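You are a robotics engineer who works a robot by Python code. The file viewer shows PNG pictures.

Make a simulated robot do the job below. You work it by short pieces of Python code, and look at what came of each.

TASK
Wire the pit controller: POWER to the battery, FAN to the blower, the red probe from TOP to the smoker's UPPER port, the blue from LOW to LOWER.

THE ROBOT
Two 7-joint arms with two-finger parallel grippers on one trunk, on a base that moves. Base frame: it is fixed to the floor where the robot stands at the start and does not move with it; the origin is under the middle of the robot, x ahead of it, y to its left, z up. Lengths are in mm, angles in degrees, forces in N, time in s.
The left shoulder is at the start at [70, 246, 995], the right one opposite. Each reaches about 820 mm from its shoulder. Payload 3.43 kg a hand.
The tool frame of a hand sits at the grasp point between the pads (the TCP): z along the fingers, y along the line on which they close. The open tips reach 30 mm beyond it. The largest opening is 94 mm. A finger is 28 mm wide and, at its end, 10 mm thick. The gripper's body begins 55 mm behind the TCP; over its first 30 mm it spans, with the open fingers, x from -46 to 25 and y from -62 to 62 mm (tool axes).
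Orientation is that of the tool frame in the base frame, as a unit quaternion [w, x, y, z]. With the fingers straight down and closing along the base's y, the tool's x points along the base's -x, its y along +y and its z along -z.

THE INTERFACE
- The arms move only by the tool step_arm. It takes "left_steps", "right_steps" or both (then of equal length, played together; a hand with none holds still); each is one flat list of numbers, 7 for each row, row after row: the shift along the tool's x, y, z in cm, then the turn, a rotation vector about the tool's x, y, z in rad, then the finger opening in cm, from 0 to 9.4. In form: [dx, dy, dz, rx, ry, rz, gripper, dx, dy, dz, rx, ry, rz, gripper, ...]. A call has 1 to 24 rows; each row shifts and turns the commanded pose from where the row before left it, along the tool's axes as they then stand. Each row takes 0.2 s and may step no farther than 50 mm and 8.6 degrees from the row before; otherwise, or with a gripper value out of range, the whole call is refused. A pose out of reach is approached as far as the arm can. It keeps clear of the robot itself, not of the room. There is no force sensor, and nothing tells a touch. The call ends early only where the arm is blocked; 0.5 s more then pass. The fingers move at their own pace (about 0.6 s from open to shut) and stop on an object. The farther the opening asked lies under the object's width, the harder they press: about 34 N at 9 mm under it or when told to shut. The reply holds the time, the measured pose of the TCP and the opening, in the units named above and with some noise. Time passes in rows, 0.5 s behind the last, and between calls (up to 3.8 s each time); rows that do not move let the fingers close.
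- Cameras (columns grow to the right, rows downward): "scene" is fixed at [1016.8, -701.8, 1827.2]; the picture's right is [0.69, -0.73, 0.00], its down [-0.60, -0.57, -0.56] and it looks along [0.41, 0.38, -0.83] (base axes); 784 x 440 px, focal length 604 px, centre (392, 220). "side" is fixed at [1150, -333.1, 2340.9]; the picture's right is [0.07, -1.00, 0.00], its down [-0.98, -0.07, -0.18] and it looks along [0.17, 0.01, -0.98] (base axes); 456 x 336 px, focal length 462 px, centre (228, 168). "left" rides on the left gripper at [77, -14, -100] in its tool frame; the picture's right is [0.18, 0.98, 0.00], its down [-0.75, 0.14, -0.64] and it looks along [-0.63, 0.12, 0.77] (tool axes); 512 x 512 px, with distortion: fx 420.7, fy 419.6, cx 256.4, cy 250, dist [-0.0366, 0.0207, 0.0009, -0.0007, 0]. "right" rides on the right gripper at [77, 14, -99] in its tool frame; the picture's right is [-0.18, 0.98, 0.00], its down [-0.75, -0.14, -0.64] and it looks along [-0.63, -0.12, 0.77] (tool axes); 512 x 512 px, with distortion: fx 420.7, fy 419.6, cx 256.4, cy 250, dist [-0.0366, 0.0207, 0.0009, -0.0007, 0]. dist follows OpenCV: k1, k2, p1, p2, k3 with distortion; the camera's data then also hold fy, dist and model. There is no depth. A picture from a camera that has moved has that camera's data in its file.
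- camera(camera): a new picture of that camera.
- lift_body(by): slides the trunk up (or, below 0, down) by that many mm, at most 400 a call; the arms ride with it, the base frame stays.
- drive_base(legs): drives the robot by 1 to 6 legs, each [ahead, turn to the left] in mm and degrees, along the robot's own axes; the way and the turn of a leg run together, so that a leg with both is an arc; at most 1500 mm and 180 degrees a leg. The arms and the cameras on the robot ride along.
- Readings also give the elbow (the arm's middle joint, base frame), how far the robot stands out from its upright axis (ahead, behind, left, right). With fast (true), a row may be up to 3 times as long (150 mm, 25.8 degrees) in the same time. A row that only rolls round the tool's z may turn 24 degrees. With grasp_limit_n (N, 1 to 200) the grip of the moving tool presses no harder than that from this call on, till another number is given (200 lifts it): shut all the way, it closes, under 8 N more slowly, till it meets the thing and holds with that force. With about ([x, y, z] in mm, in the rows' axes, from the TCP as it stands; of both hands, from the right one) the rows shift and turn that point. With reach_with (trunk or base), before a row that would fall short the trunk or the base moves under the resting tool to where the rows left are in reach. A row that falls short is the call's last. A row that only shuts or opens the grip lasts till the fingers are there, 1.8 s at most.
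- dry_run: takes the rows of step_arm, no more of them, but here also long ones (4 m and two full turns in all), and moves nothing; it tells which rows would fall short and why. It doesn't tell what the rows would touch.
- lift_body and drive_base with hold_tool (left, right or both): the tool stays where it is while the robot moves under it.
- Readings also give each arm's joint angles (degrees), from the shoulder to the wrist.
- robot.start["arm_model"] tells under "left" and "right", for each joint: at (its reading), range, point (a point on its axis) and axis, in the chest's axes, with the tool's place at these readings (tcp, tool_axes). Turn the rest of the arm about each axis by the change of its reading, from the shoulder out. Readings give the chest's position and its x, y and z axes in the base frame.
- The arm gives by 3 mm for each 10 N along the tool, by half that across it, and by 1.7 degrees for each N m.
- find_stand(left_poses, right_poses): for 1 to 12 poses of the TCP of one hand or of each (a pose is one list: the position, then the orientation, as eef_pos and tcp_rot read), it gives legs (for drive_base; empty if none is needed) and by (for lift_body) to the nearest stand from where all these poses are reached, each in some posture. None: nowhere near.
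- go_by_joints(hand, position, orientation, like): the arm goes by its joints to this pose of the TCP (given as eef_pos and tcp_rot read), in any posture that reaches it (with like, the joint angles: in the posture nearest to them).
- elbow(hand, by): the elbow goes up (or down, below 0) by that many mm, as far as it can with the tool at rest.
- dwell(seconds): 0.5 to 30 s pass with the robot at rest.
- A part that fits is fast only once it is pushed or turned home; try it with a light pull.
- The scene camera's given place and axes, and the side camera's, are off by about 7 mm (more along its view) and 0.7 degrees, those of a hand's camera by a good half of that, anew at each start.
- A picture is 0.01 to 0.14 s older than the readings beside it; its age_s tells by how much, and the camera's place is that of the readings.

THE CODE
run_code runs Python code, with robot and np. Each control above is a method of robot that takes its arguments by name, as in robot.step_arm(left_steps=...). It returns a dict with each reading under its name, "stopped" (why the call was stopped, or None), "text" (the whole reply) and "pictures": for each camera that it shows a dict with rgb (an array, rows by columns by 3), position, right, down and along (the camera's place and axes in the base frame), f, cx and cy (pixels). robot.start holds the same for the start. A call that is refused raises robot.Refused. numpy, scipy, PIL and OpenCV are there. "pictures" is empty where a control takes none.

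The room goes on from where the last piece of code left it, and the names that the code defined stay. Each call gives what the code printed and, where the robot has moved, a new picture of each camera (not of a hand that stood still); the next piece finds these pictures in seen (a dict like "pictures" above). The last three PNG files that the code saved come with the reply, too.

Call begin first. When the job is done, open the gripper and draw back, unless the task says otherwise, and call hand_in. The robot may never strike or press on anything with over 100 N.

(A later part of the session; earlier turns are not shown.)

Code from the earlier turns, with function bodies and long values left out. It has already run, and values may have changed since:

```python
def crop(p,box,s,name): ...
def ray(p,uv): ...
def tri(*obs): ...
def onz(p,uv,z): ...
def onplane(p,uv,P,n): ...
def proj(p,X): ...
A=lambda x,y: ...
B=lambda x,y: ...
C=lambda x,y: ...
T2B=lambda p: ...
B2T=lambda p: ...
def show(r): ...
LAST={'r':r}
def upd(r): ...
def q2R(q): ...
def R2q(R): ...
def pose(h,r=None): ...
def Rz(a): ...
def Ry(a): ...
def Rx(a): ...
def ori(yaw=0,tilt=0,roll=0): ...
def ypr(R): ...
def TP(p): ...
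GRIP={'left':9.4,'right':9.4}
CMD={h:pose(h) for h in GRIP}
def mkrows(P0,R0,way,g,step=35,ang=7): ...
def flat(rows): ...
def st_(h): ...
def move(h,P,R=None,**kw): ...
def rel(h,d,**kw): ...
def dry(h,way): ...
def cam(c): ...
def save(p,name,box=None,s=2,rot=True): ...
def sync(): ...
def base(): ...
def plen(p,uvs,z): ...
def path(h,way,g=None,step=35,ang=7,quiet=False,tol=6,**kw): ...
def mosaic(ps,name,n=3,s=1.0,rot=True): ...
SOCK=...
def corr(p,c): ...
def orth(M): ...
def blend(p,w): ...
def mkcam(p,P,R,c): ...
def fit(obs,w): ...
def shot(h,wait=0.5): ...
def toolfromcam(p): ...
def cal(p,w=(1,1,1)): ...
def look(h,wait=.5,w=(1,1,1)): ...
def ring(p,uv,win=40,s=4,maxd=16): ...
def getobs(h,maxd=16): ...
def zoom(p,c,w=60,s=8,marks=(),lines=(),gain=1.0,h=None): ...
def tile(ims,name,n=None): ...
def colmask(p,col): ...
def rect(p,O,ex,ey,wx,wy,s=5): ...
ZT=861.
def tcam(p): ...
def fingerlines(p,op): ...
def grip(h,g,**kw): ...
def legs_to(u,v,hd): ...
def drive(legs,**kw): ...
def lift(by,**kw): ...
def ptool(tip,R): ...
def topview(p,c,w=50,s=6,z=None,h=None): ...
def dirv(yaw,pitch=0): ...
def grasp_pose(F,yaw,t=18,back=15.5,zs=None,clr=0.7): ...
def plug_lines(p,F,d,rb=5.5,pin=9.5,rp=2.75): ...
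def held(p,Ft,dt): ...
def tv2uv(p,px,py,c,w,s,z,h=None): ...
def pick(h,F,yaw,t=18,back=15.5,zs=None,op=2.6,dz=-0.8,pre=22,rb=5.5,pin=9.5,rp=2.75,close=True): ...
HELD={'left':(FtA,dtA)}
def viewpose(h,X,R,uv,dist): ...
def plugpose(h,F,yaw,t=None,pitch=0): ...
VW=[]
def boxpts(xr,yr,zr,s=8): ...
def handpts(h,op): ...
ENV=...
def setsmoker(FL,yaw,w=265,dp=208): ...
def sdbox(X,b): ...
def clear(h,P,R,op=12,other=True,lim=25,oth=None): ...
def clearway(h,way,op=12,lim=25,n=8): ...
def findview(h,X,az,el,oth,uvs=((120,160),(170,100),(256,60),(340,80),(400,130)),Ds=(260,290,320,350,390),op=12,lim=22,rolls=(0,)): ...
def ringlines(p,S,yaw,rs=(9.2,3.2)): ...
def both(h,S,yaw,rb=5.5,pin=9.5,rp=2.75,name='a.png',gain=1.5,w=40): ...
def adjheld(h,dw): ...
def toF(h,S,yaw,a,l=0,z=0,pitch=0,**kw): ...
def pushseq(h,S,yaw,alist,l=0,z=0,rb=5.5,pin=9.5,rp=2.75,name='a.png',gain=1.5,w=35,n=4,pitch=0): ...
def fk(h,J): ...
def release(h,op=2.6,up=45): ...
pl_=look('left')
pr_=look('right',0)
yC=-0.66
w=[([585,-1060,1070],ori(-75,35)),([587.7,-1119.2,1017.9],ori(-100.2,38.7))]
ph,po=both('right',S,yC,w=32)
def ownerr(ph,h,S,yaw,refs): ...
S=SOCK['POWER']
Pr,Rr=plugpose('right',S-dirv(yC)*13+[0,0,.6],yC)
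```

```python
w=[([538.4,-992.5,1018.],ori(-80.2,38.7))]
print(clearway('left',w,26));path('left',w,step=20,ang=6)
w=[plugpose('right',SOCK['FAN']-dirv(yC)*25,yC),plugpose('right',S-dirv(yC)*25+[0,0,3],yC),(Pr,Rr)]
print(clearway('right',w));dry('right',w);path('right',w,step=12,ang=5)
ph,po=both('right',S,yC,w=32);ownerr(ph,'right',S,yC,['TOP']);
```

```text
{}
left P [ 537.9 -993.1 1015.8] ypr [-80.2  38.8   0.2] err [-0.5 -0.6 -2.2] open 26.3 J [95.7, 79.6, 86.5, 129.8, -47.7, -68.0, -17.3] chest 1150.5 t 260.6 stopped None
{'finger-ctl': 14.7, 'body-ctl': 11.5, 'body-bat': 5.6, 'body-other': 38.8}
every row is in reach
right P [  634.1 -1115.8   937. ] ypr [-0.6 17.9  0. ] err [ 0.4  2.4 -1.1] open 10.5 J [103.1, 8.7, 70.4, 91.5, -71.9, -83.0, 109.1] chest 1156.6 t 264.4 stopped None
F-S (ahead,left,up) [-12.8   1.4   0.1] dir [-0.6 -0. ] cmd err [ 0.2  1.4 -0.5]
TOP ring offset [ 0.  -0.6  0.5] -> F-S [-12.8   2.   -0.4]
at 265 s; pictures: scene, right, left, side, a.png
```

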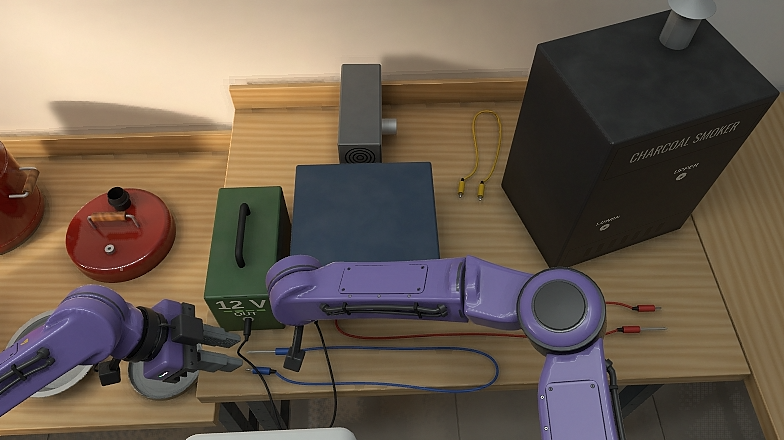

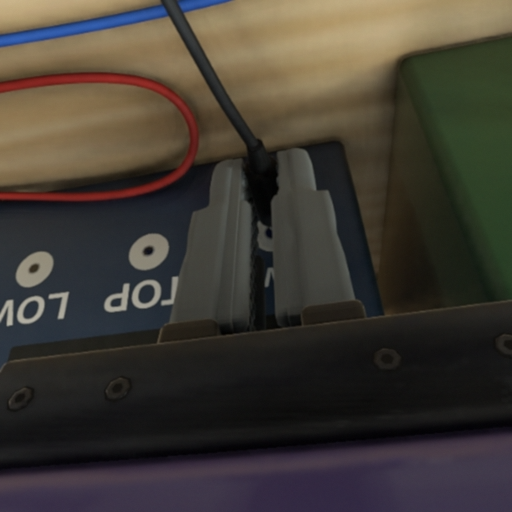

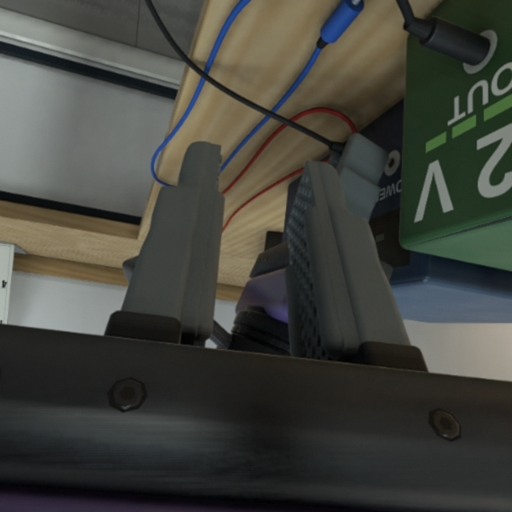

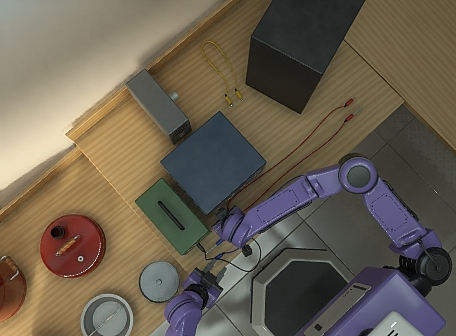

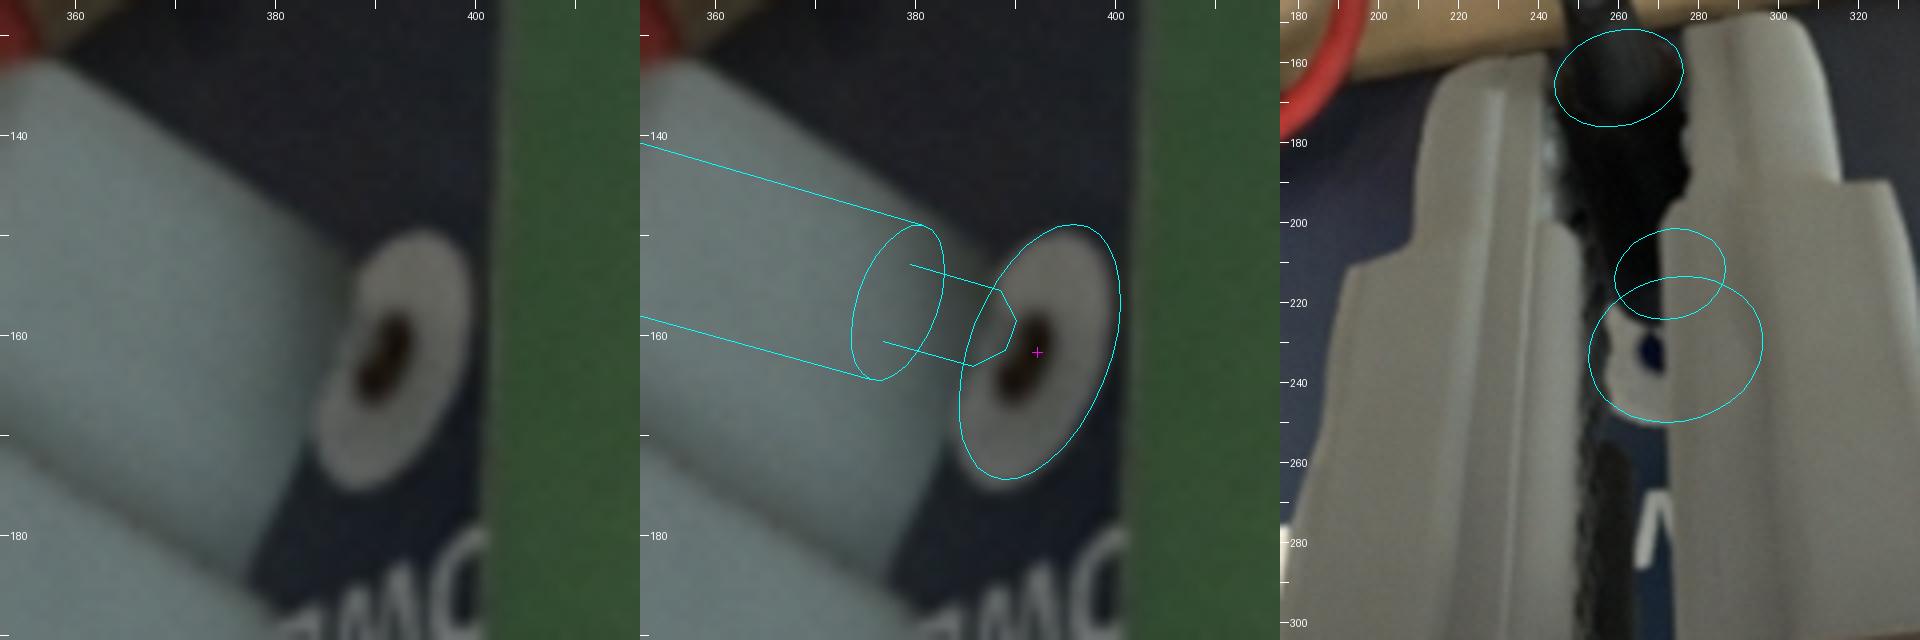

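```python
l,z=-1.8,0.2
toF('right',S,yC,-11.5,l,z)
ph,po=both('right',S,yC,w=32);ownerr(ph,'right',S,yC,['TOP','LOW']);
```

```text
right P [  636.  -1118.9   936.7] ypr [-0.7 18.1 -0. ] err [ 0.8  1.2 -1. ] open 10.5 J [103.1, 9.0, 70.3, 91.6, -72.0, -82.9, 108.9] chest 1156.6 t 265.4 stopped None
F-S (ahead,left,up) [-11.4  -0.7  -0.3] dir [-0.7  0. ] cmd err [ 0.1  1.1 -0.5]
TOP ring offset [-0.  -0.6  0.5] -> F-S [-11.4  -0.1  -0.8]
LOW ring offset [-0.  -0.3  0.5] -> F-S [-11.4  -0.3  -0.8]
at 266 s; pictures: scene, side, a.png
```

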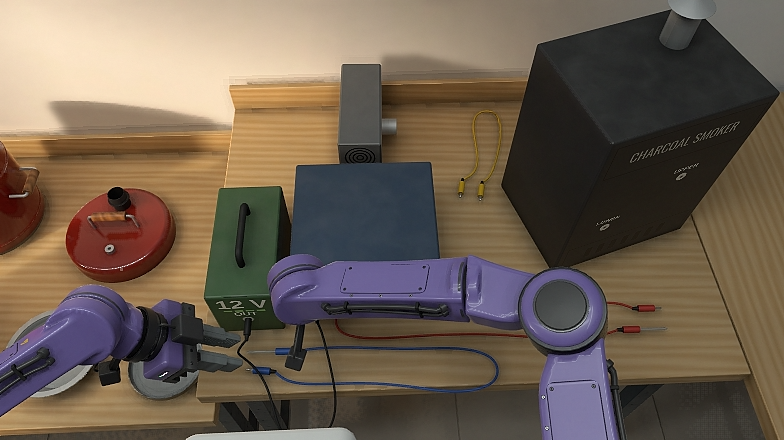

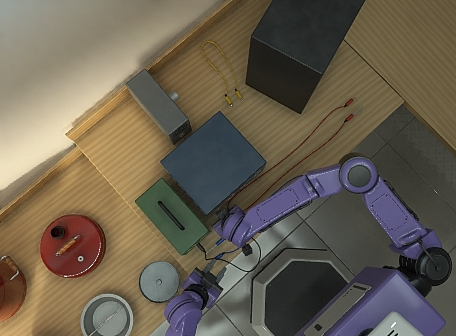

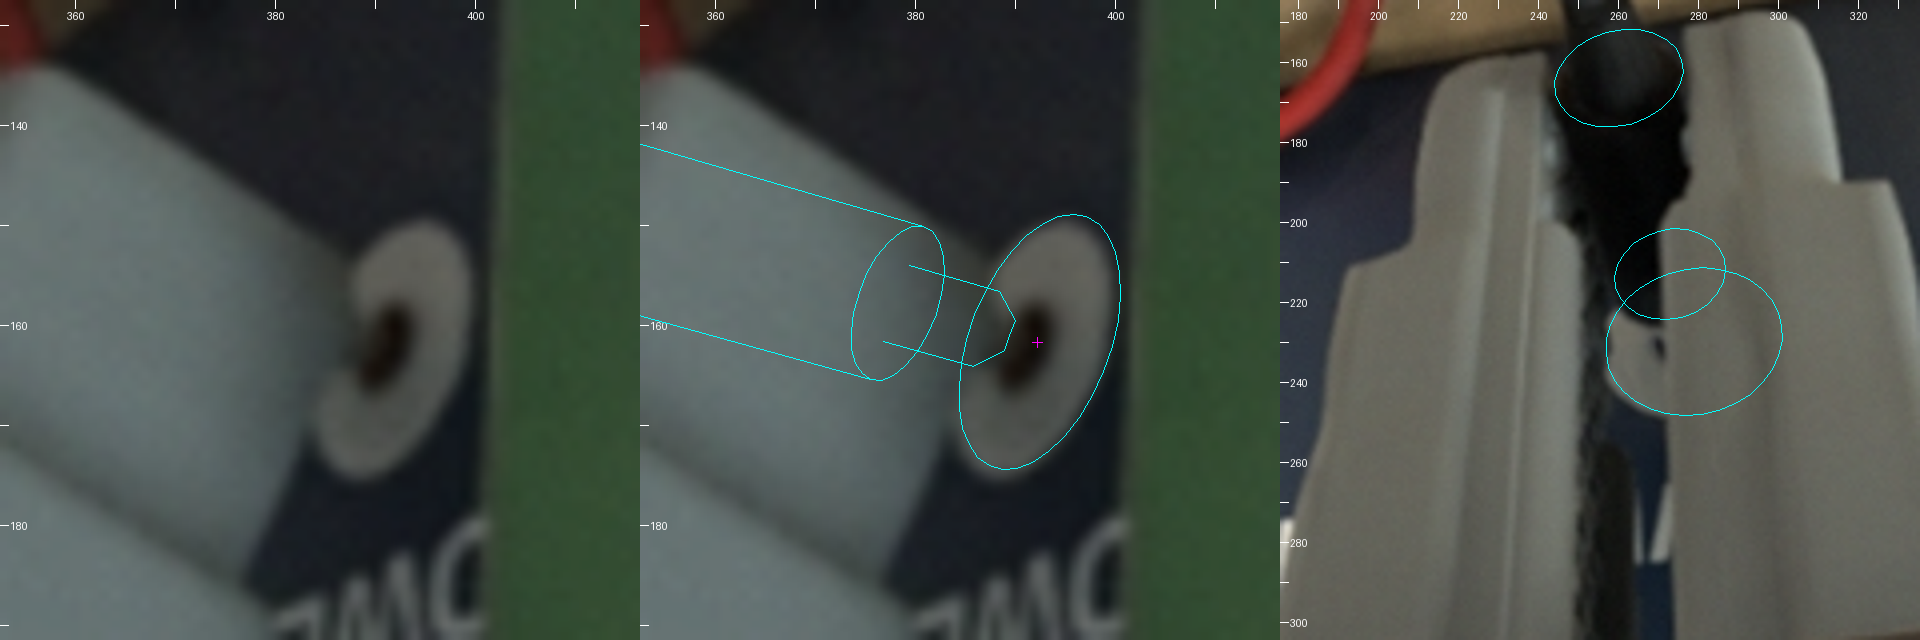

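```python
def push2(h,S,yaw,alist,l,z,ref=None,w=30,gain=1.5,pitch=0,name='a.png'):
    o='left' if h=='right' else 'right';ims=[]
    for a in alist:
        toF(h,S,yaw,a,l,z,pitch=pitch,step=1.5,quiet=True)
        ph=look(h);po=look(o,0);F,d=held(ph,*HELD[h])
        e=1.5*(ph['Pb']-CMD[h][0]);lag=Rz(yaw).T@e;s=''
        if ref:
            b=ring(ph,proj(ph,SOCK[ref]),win=45,maxd=14)
            if b:
                X=onz(ph,b[0],SOCK[ref][2]);s='ref px %s'%b[0]
        print('cmd',a,'lag',lag,'depth',round(a+lag[0],1),'ypr',ypr(ph['Rb']),s)
        ims.append(zoom(po,proj(po,S-dirv(yaw)*8),w,230/w,gain=gain,marks=[proj(po,S)]))
    tile(ims,name,min(4,len(ims)));return ph,po
ph,po=push2('right',S,yC,[-7,-4,-1.5,0.5],l,z,'TOP')
```

```text
cmd -7 lag [-1.2  2.6 -0.8] depth -8.2 ypr [-0.7 18.  -0. ] ref px [147.7 245.9]
cmd -4 lag [-2.6  2.6 -0.8] depth -6.6 ypr [-0.6 17.8  0. ] ref px [146.1 243.7]
cmd -1.5 lag [-4.   2.  -1.1] depth -5.5 ypr [-0.7 17.7 -0. ] ref px [145.1 242.4]
cmd 0.5 lag [-4.4  2.3 -0.7] depth -3.9 ypr [-0.6 17.6 -0.1] ref px [144.5 241.5]
at 271 s; pictures: scene, right, side, a.png
```

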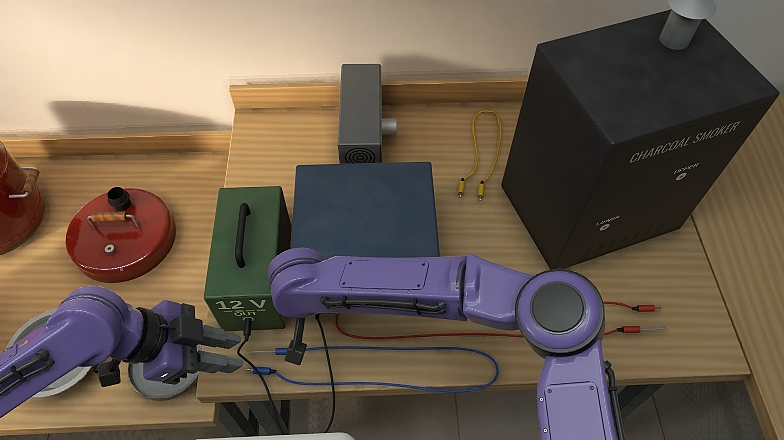

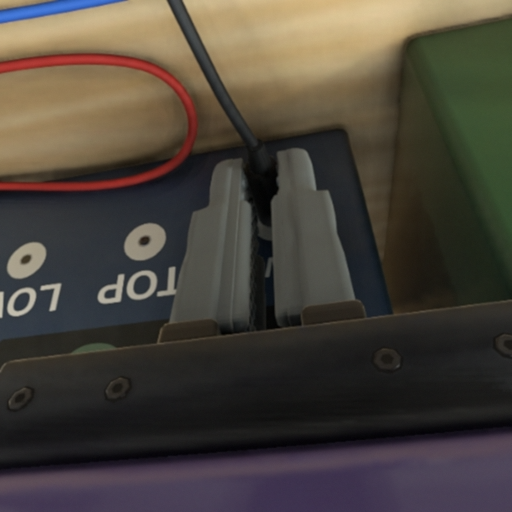

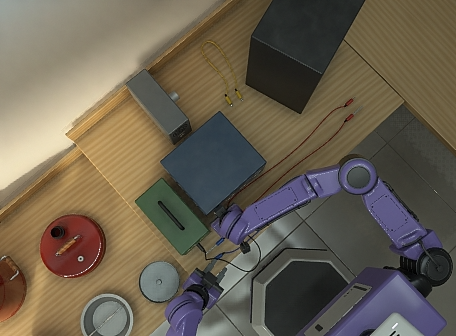

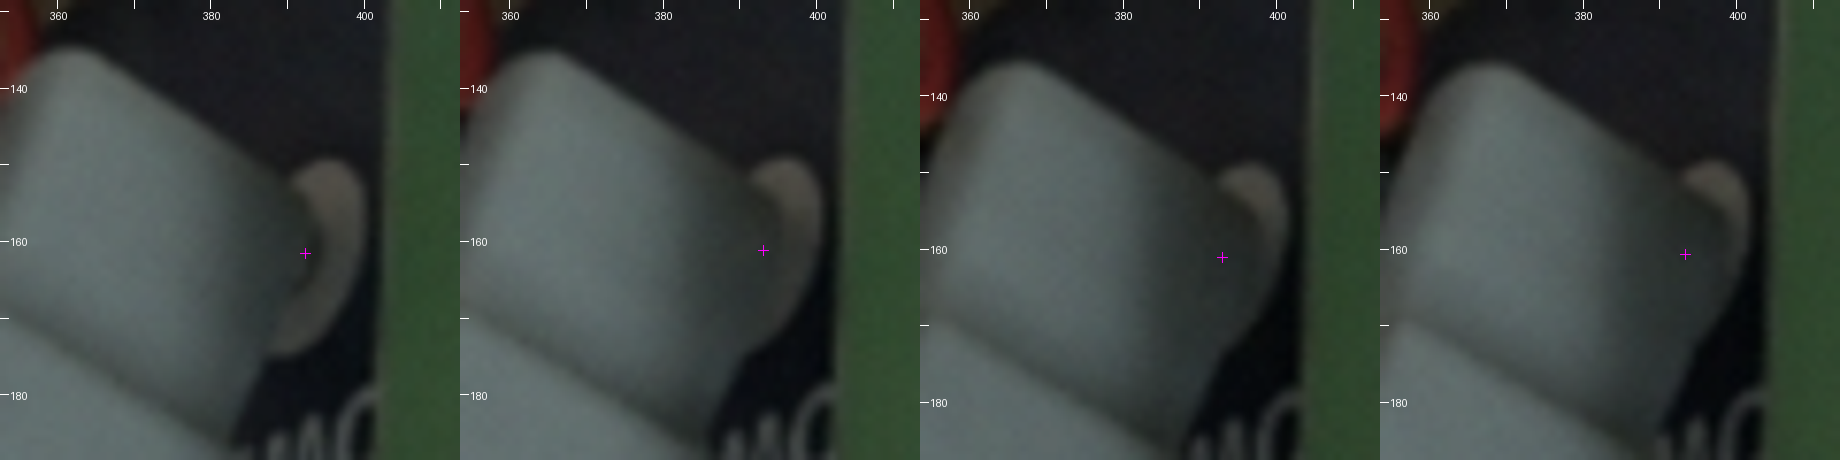

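```python
ph,po=push2('right',S,yC,[2,3.5,5,6.2],l,z,'TOP')
```

```text
cmd 2 lag [-3.9  2.3 -1.2] depth -1.9 ypr [-0.7 17.6 -0. ] ref px [141.7 238. ]
cmd 3.5 lag [-4.   2.6 -0.5] depth -0.5 ypr [-0.7 17.7 -0. ] ref px [140.8 236.7]
cmd 5 lag [-5.1  2.  -1.2] depth -0.1 ypr [-0.6 17.6 -0.1] ref px [140.  235.6]
cmd 6.2 lag [-6.3  2.8 -0.8] depth -0.1 ypr [-0.6 17.5 -0. ] ref px [139.9 235.5]
at 275 s; pictures: scene, right, side, a.png
```

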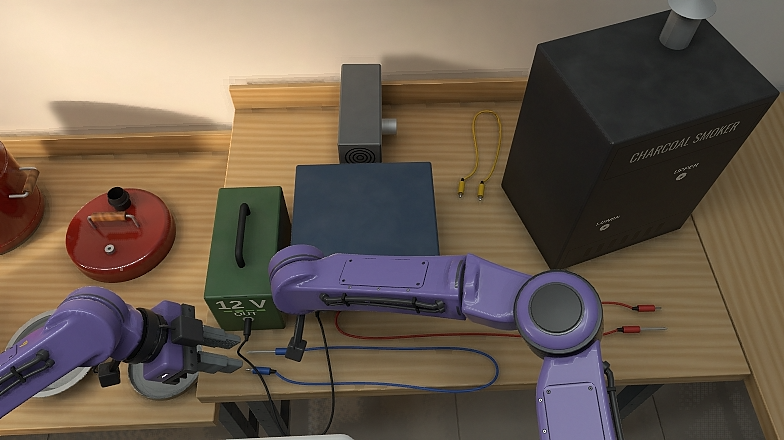

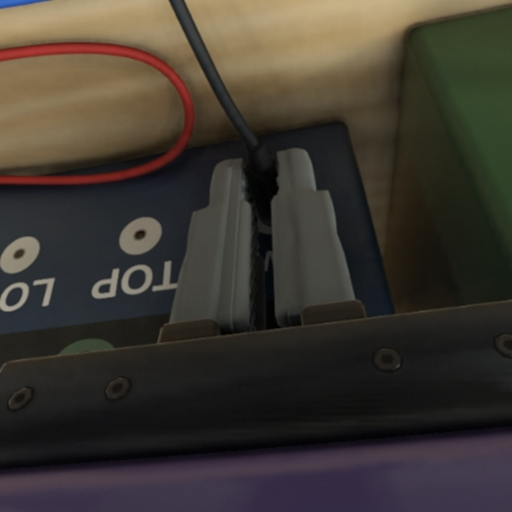

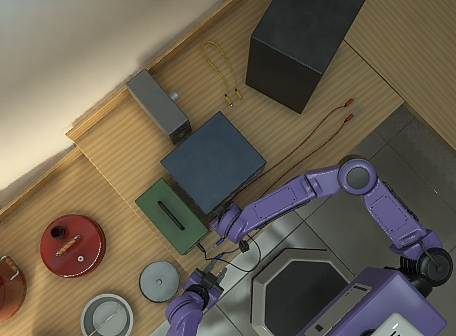

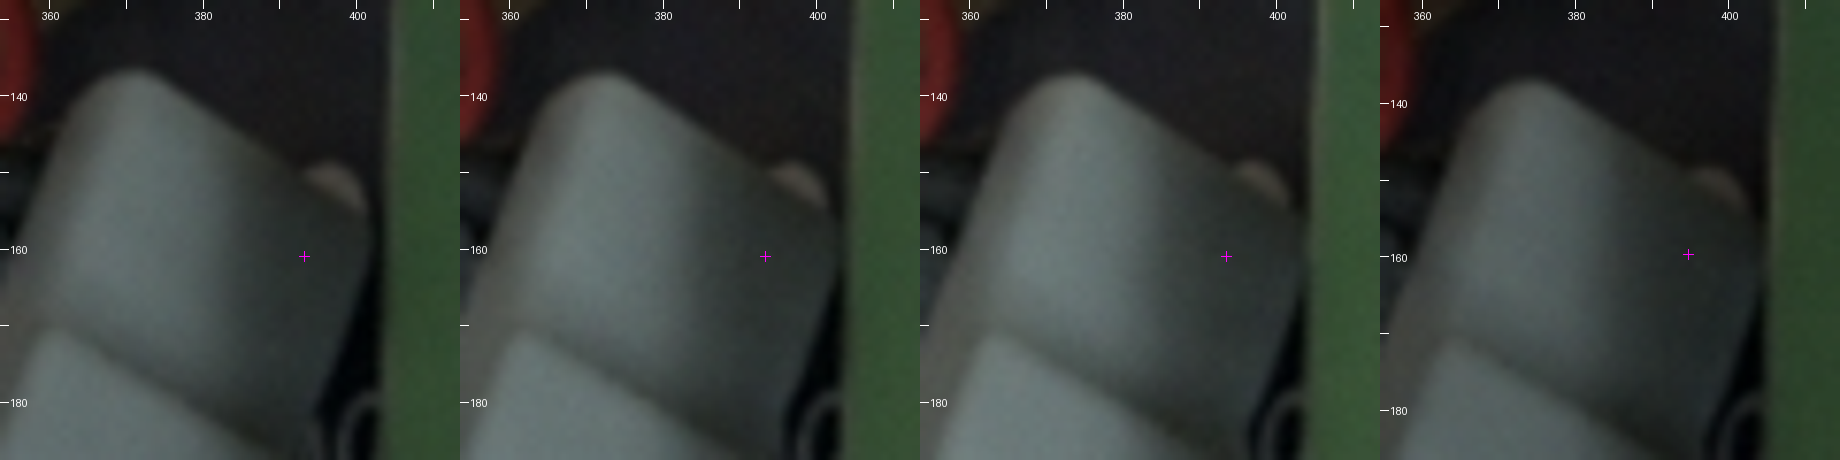

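```python
ph,po=push2('right',S,yC,[0,-2,0],l,z,'TOP')
release('right',up=50)
pr_=look('right');pl_=look('left',0)
tile([zoom(pl_,proj(pl_,S-[15,0,0]),40,8,gain=1.8,lines=plug_lines(pl_,S,dirv(yC))[:2]),zoom(pr_,(256,150),90,3.5,gain=1.5,lines=plug_lines(pr_,S,dirv(yC))[:2])],'a.png')
ENV['plugPOWER']=([650,-1118.6,910],[22,6,6],0)
```

```text
cmd 0 lag [-0.3  1.9 -1. ] depth -0.3 ypr [-0.7 18.  -0. ] ref px [140.  235.8]
cmd -2 lag [ 0.9  1.7 -1.5] depth -1.1 ypr [-0.6 18.1  0. ] ref px [140.  235.9]
cmd 0 lag [-0.1  2.1 -1.9] depth -0.1 ypr [-0.7 18.  -0. ] ref px [140.  235.9]
right opening 25.5 None
at 282 s; pictures: scene, right, side, a.png
```

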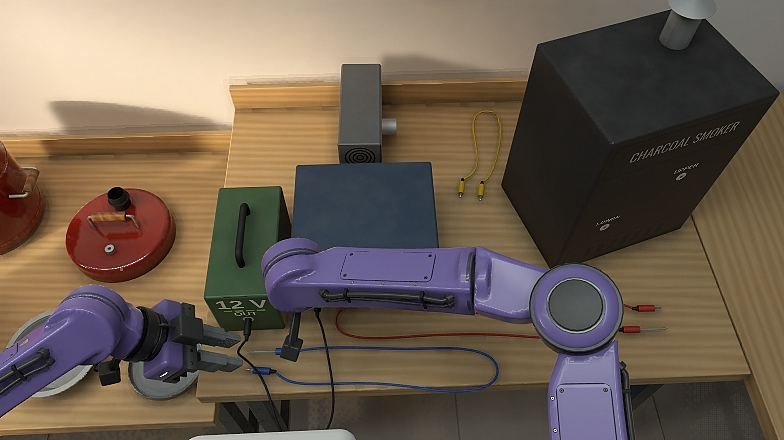

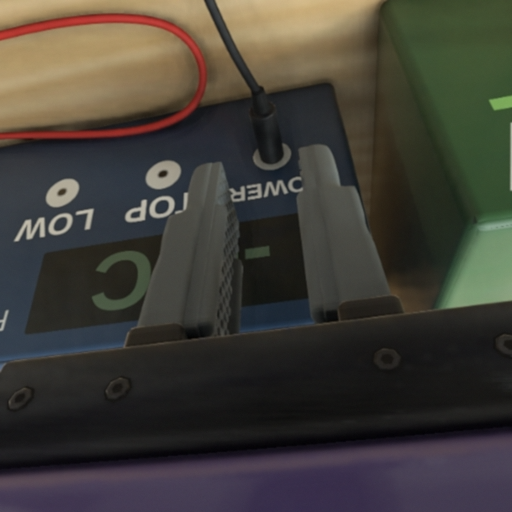

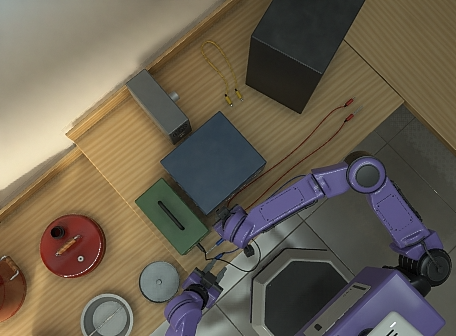

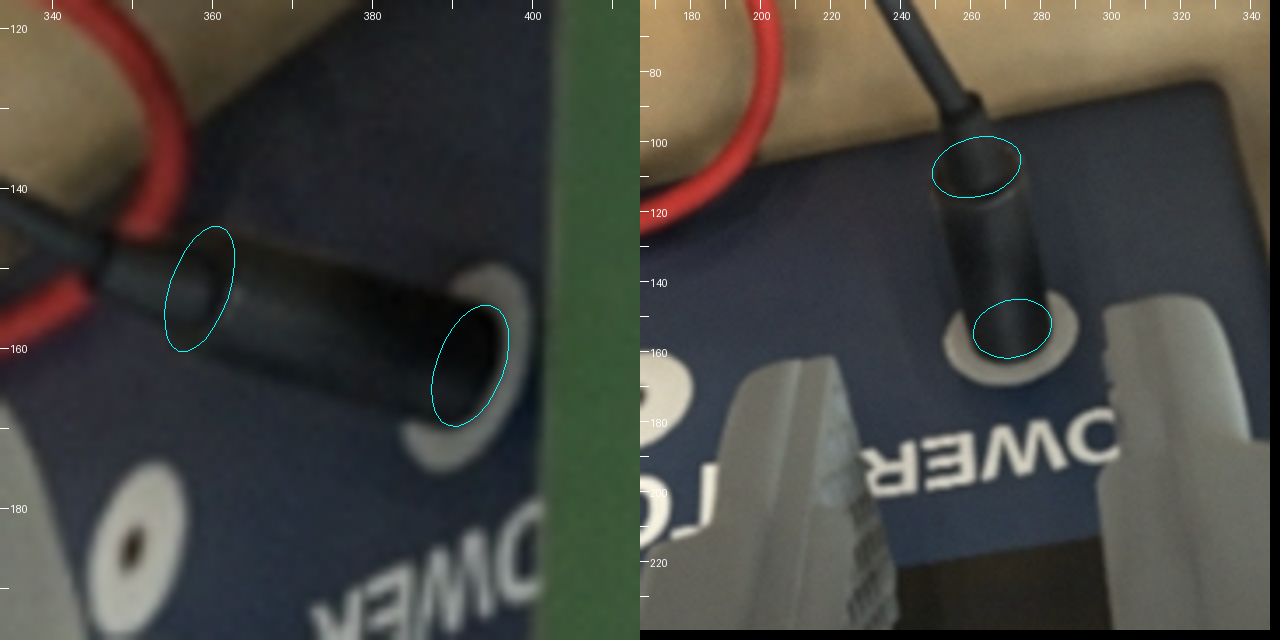

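```python
def relbase(h,xy,z,yaw=0,t=0):
    b=base();P=Rz(b[2])@np.array([xy[0],xy[1],0.])+[b[0],b[1],z];return P,ori(b[2]+yaw,t)
def sweep(legs,hold=None,lim=60):
    b0=base();b=b0.copy();out={}
    for L,a in legs:
        for i in range(10):
            b[2]+=a/20;b[:2]+=dirv(b[2])[:2]*L/10;b[2]+=a/20
            Q=Rz(b[2]-b0[2]);T=lambda X:Q@(X-[b0[0],b0[1],0])+[b[0],b[1],0]
            for h in GRIP:
                if h!=hold:
                    for k,v in clear(h,T(CMD[h][0]),Q@CMD[h][1],LAST['r'][h+'_opening'],other=False,lim=lim).items(): out[h[0]+':'+k]=min(v,out.get(h[0]+':'+k,1e9))
                    E=T(B2T(LAST['r'][h+'_elbow']))
                    for k,bx in ENV.items():
                        d=sdbox(E[None],bx)[0]-70
                        if d<lim: out[h[0]+':elbow-'+k]=min(round(d),out.get(h[0]+':elbow-'+k,1e9))
    return out
w=[([590,-1160,1080],ori(0,15)),relbase('right',(400,-240),1150,0,10)]
print(clearway('right',w,26));path('right',w,step=25)
w=[([520,-930,1120],ori(-40,20)),relbase('left',(370,300),1200,0,10)]
print(clearway('left',w,26));path('left',w,step=25)
legs=legs_to(265,-1330,-20);print(legs,sweep(legs))
print('cup',onz(VW[0][0],(0,0),860)[:0],[B2T(LAST['r'][h+'_elbow']) for h in GRIP])
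d1=cam('side');s1=cam('scene')
```

```text
{'finger-ctl': 22.4}
right P [  528.5 -1397.5  1147.6] ypr [ 0.3 10.5  0.1] err [-0.1  0.5 -2.4] open 25.5 J [134.2, 66.1, 76.2, 124.0, -28.8, -119.1, 97.5] chest 1153.7 t 285.7 stopped None
{}
left P [ 498.6 -856.6 1198.3] ypr [-0.1 10.  -0.2] err [ 0.9  1.5 -1.7] open 26.3 J [133.0, 76.8, 87.9, 121.6, -9.4, -144.2, 106.3] chest 1153.6 t 288.8 stopped None
[[0.0, -51.4894571429013], [219.18199649477623, 0.0], [0.0, 31.38945714290128]] {}
cup [] [array([ 267.5, -643.3, 1217.3]), array([  307.1, -1659.5,  1250.2])]
at 289 s; pictures: scene, right, left, side
```

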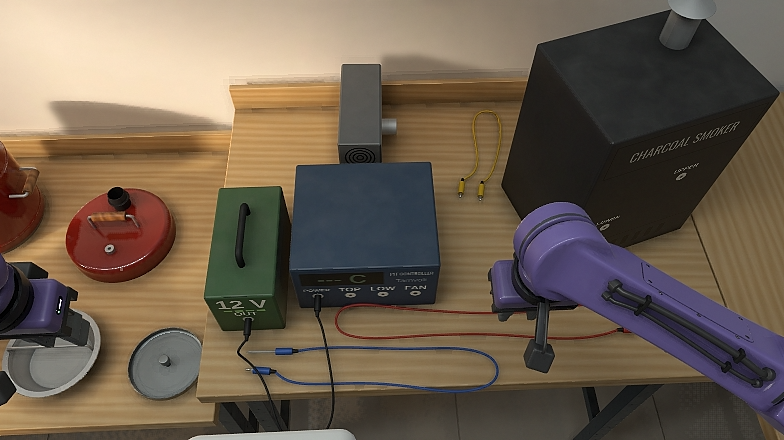

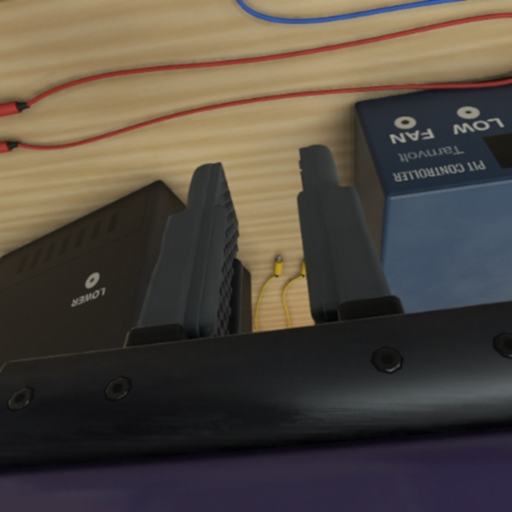

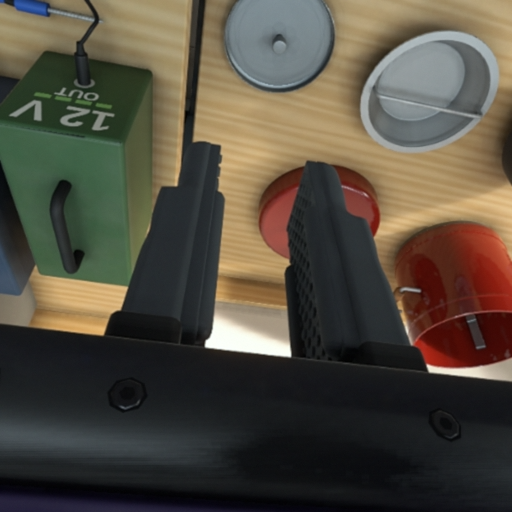

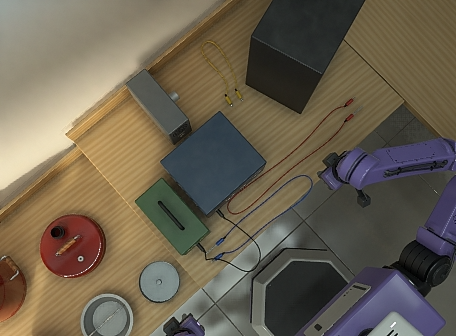

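```python
drive(legs)
for h in GRIP: st_(h)
w=[([760,-1300,1150],ori(-15,10)),([870,-1370,1060],ori(-12,5))]
print(clearway('left',w,60,lim=50));dry('left',w)
```

```text
base [  266.3 -1338.2   -20.5] stopped None
left P [  718.  -1175.5  1199. ] ypr [-20.4  10.1  -0.3] err [0. 0. 0.] open 26.3 J [133.2, 76.8, 87.7, 121.6, -9.5, -144.0, 106.1] chest 1154.1 t 294.7 stopped None
right P [  559.2 -1694.4  1147.7] ypr [-20.1  10.    0.1] err [0. 0. 0.] open 25.5 J [134.4, 65.7, 75.8, 123.8, -28.4, -119.3, 97.7] chest 1154.1 t 294.7 stopped None
{'finger-ctl': 29.6, 'body-smoker': 46.0}
every row is in reach
at 295 s; pictures: scene, right, left, side
```

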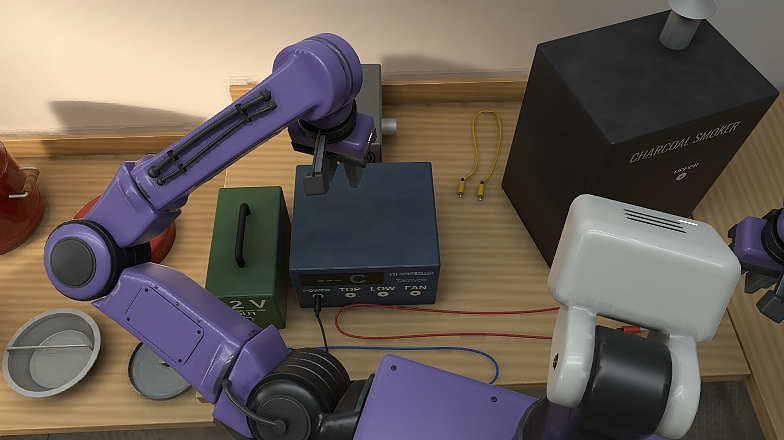

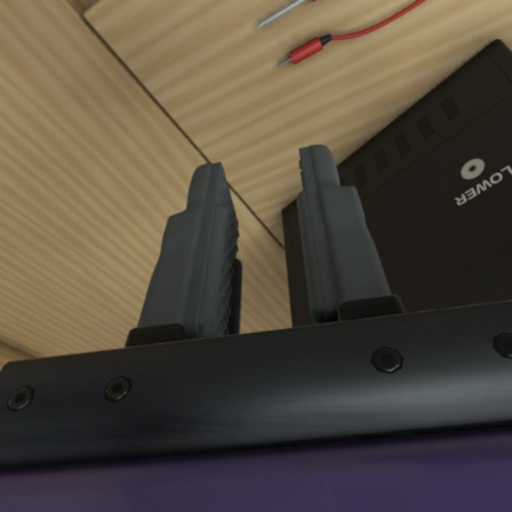

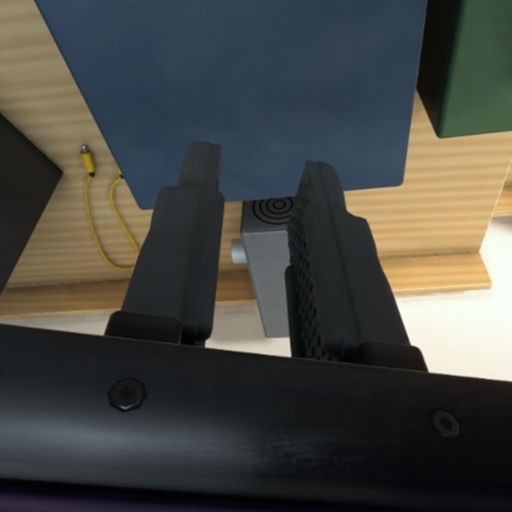

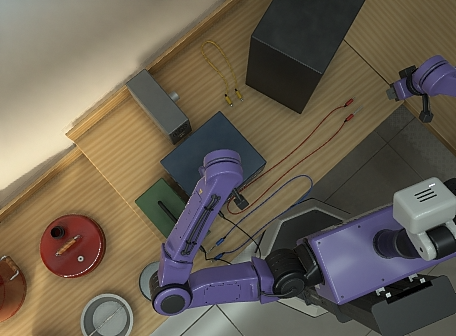

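```python
path('left',[([880,-1220,1130],ori(-5,10))],g=9.4)
pb1=look('left')
path('left',[([860,-1340,1110],ori(-12,5)),([880,-1375,1050],ori(-12,0))],g=6)
py1=look('left');print(B2T(LAST['r']['left_elbow']))
tile([topview(py1,(930,-1410),60,6,z=866),rect(pb1,(0,0,1003),(0,-1,0),(-1,0,0),(1120,1280),(-1170,-880),2.5)],'a.png')
save(pb1,'b.png',s=2,rot=False)
```

```text
left P [  880.1 -1222.   1127.8] ypr [-5.4  9.8 -0.2] err [ 0.1 -2.  -2.2] open 94.0 J [113.8, 59.5, 85.7, 94.6, -41.8, -122.5, 92.5] chest 1155.0 t 296.6 stopped None
left P [  880.4 -1377.7  1048.4] ypr [-12.2  -0.2   0.1] err [ 0.4 -2.7 -1.6] open 59.9 J [101.5, 32.7, 86.2, 74.9, -42.1, -116.8, 89.6] chest 1156.7 t 299.0 stopped None
[  702.7 -1095.1  1203. ]
at 299 s; pictures: scene, left, side, a.png, b.png
```

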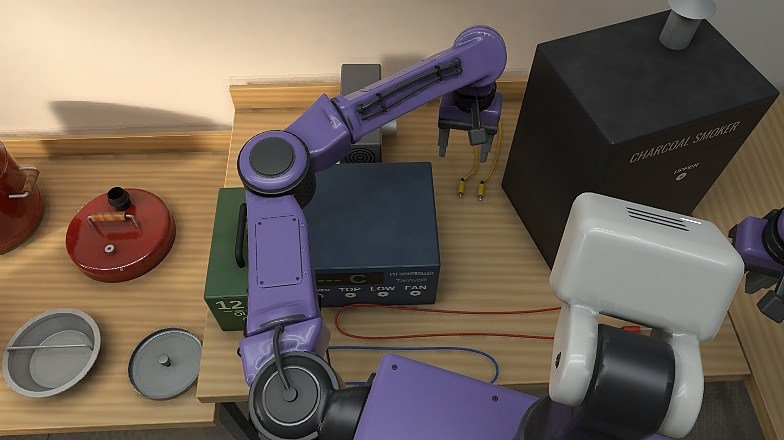

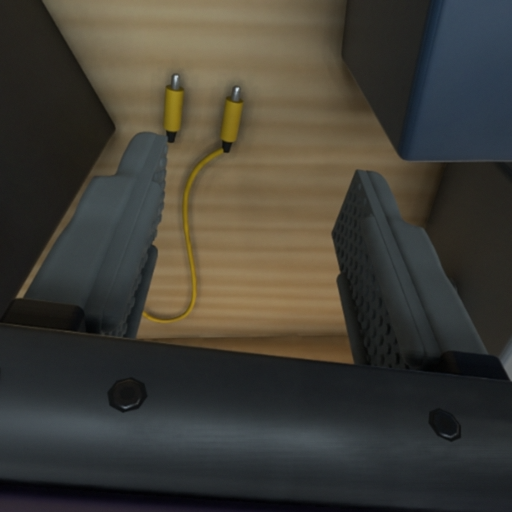

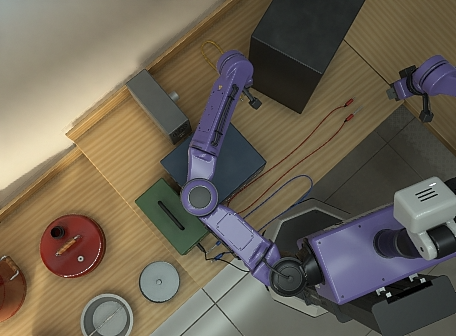

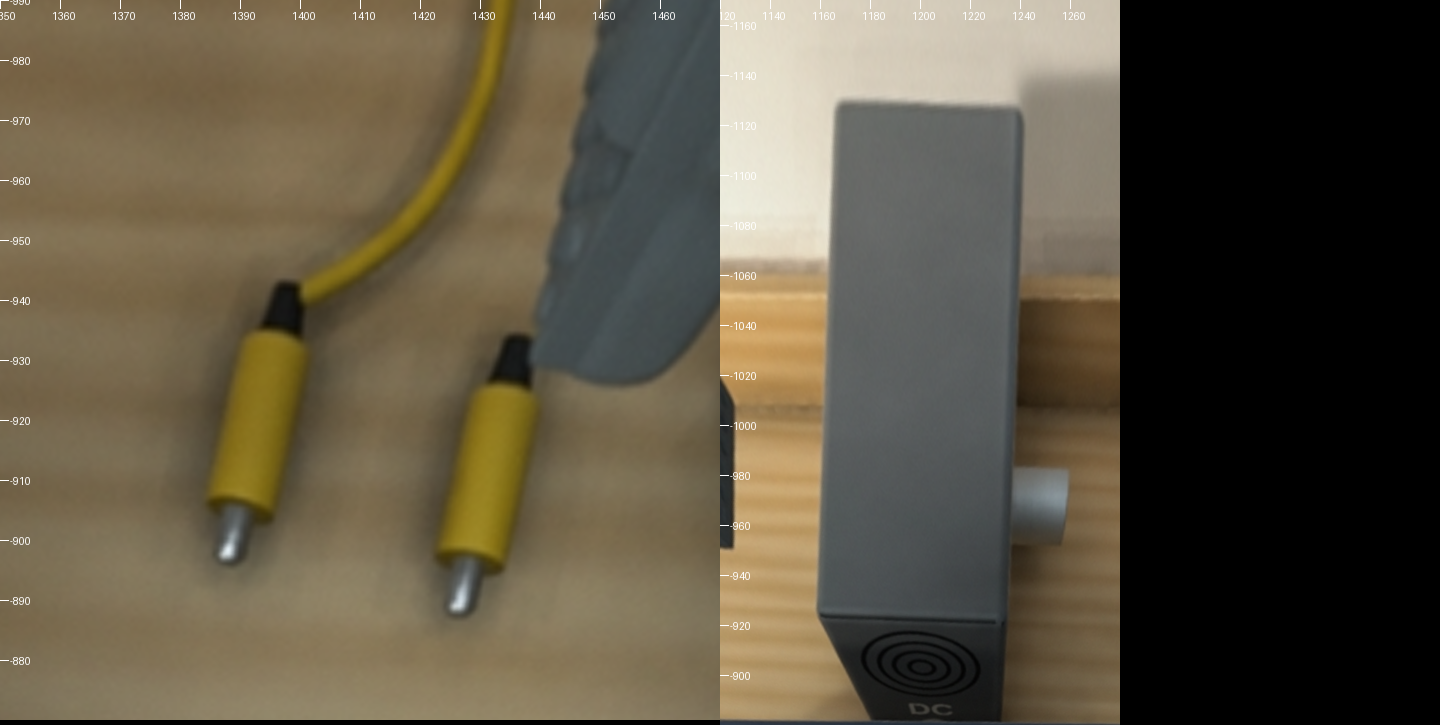

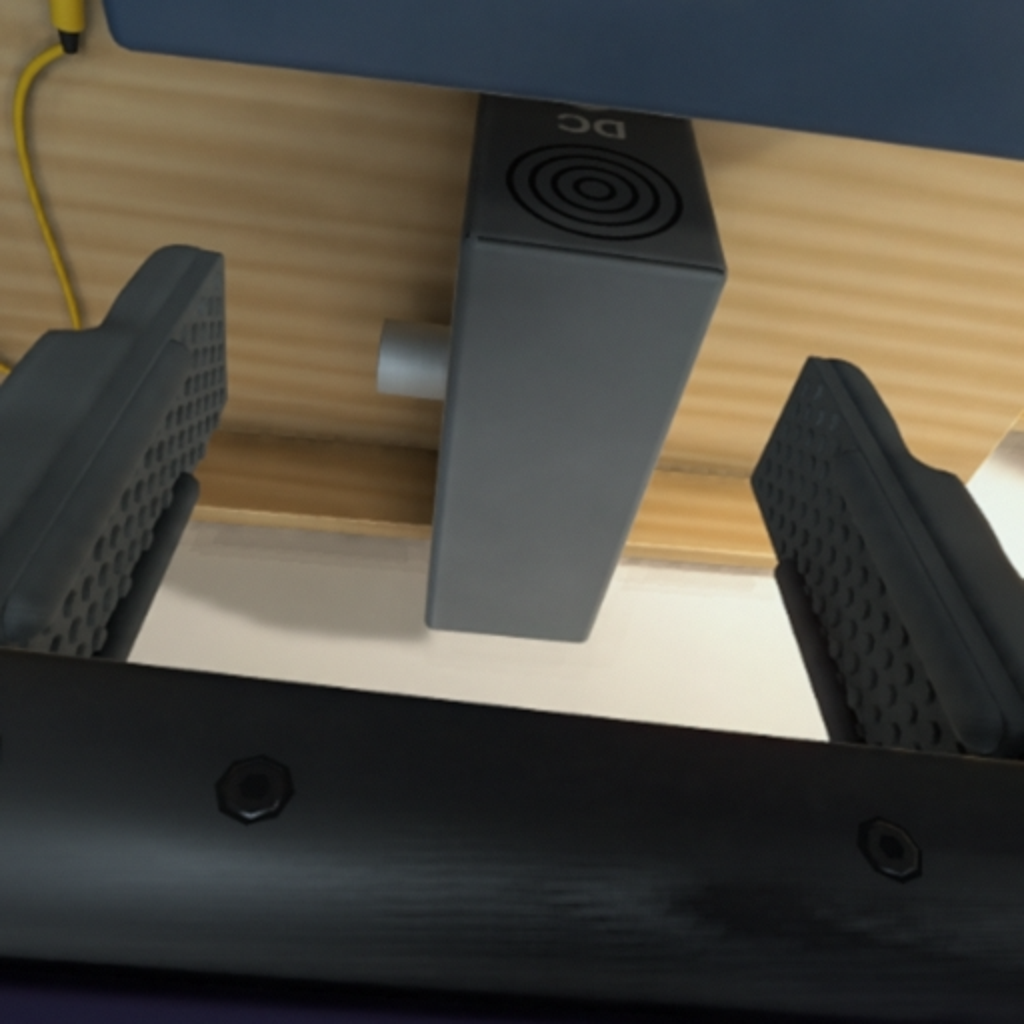

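```python
print('smoker BL',onz(py1,(115,128),ZT),onz(py1,(55,0),ZT),'ctl BR',onz(py1,(341,57),ZT),onz(py1,(400,157),998))
yY=-12.5;R=ori(yY,5)
tip=np.array([919,-1392.7,ZT+0.7+1.2]);Pg=ptool(tip,R)
w=[(Pg+[-5,8,110],R),(Pg+[0,0,25],R),(Pg,R)]
print(clearway('left',w,26,lim=40));dry('left',w)
path('left',w[:2],g=2.6,step=20)
p=look('left');e=p['Pb']-CMD['left'][0];print(e,B2T(LAST['r']['left_elbow']))
FY1=np.array([906,-1389.8,866.2])
tile([zoom(p,(256,150),90,4.5,lines=plug_lines(p,FY1,dirv(167.5)),gain=1.3)],'a.png')
```

```text
smoker BL [  924.7 -1474.8   861. ] [  845.1 -1491.7   861. ] ctl BR [  881.1 -1321.1   861. ] [  880.8 -1321.3   998. ]
{'finger-ctl': 29.6, 'body-smoker': 20.8, 'wrist-smoker': 26.6, 'body-ctl': 15.1, 'cam-ctl': 33.4, 'finger-table': 0.7}
every row is in reach
left P [  916.7 -1394.2   918.8] ypr [-12.5   4.9  -0.1] err [ 0.2 -2.1  1. ] open 26.0 J [88.8, 28.6, 84.1, 68.0, -63.0, -96.2, 77.0] chest 1151.7 t 301.6 stopped None
[-1.  -1.6 -0.4] [  707.3 -1114.6  1144.8]
at 302 s; pictures: scene, left, side, a.png
```

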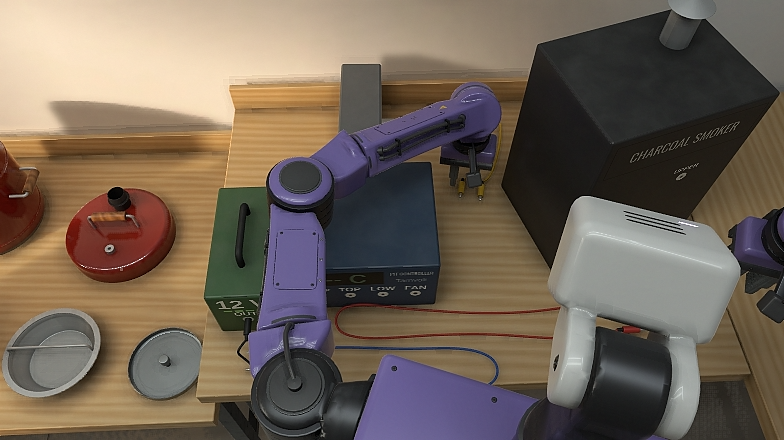

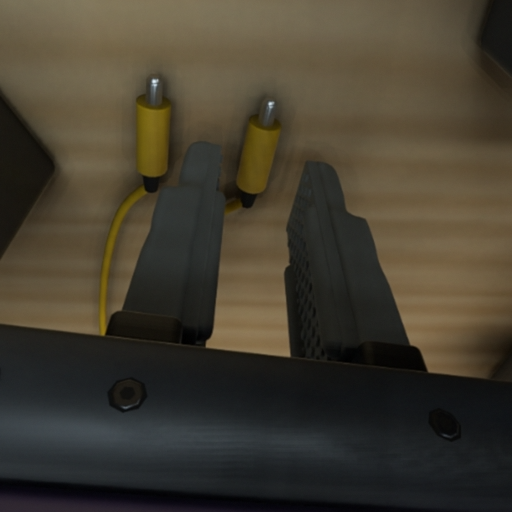

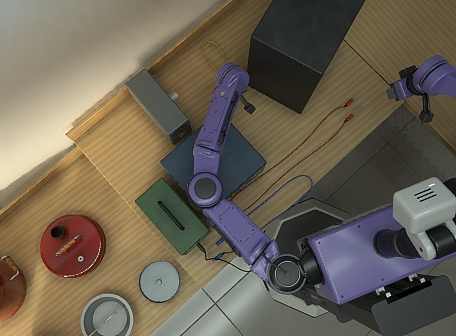

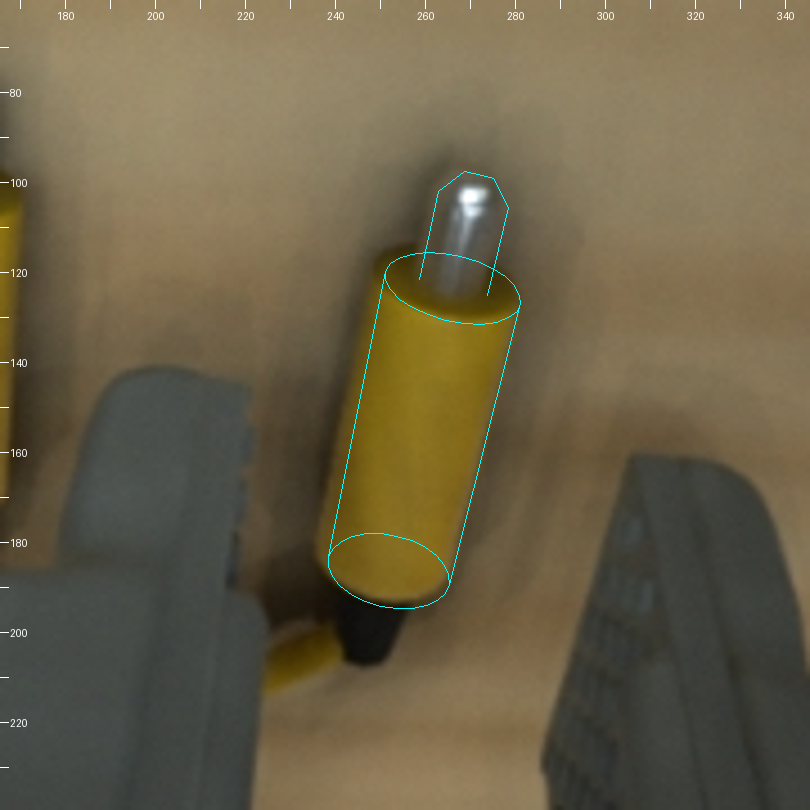

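```python
setsmoker((727,-1541),18.0,w=275)
move('left',Pg-0.7*e+[0,0,-0.3],R,step=8)
grip('left',0)
w=[(Pg+[-5,5,150],R),([900,-1385,1250],ori(-12,15)),([760,-1385,1290],ori(-12,15))]
print(clearway('left',w,12,lim=40));dry('left',w)
path('left',w,step=14)
```

```text
left P [  915.7 -1392.7   891.6] ypr [-12.5   4.8  -0.1] err [-1.5 -1.7 -1.2] open 26.0 J [86.4, 28.1, 84.0, 67.0, -65.4, -93.7, 75.7] chest 1149.6 t 303.3 stopped None
left opening 10.6 None
{'finger-table': 19.4, 'body-ctl': 16.7, 'body-smoker': 20.3, 'cam-ctl': 32.4, 'wrist-smoker': 26.5}
every row is in reach
left P [  761.8 -1386.5  1288.9] ypr [-12.4  14.9  -0.2] err [ 1.8 -1.5 -1.1] open 10.6 J [135.6, 31.0, 84.6, 84.7, -17.5, -131.6, 111.0] chest 1150.2 t 312.4 stopped None
at 312 s; pictures: scene, left, side
```

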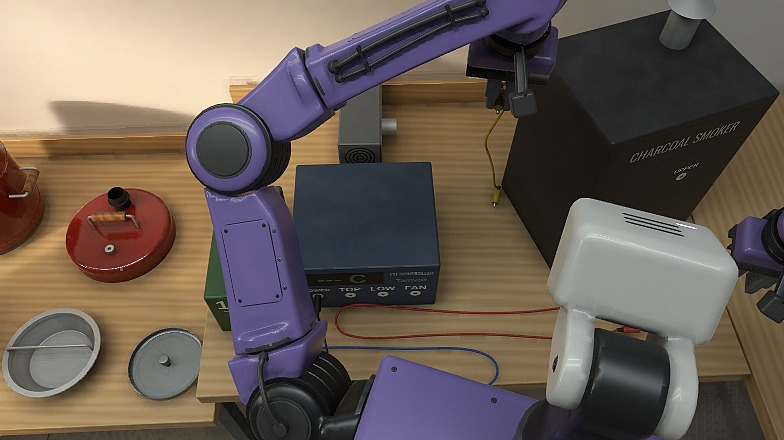

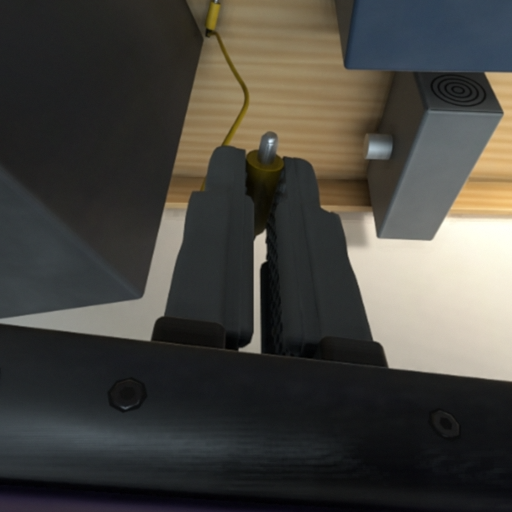

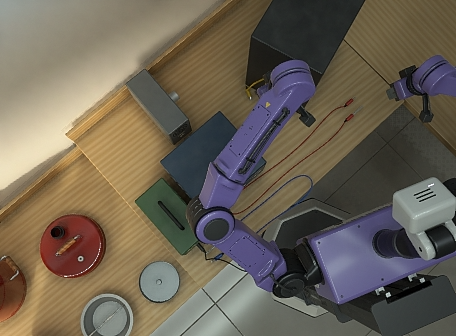

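```python
w=[([840,-1380,1320],ori(-60,15)),([830,-1380,1400],ori(-80,20)),([740,-1395,1400],ori(-90,20))]
print(clearway('left',w,12,lim=40));dry('left',w)
lift(60,hold_tool='left')
path('left',w,step=10,ang=5)
upd(robot.dwell(seconds=2))
s1=cam('scene');d1=cam('side')
tile([zoom(s1,(490,200),100,4,h=120,gain=1.3),zoom(d1,(270,140),70,6,gain=1.5)],'a.png')
```

```text
{}
every row is in reach
chest 1207.7 None
left P [  740.  -1394.9  1398.9] ypr [-89.7  19.7   0. ] err [-0.   0.1 -1.1] open 10.6 J [123.7, 31.1, 106.7, 75.7, -7.4, -139.4, 44.0] chest 1208.7 t 325.1 stopped None
at 328 s; pictures: scene, right, left, side, a.png
```

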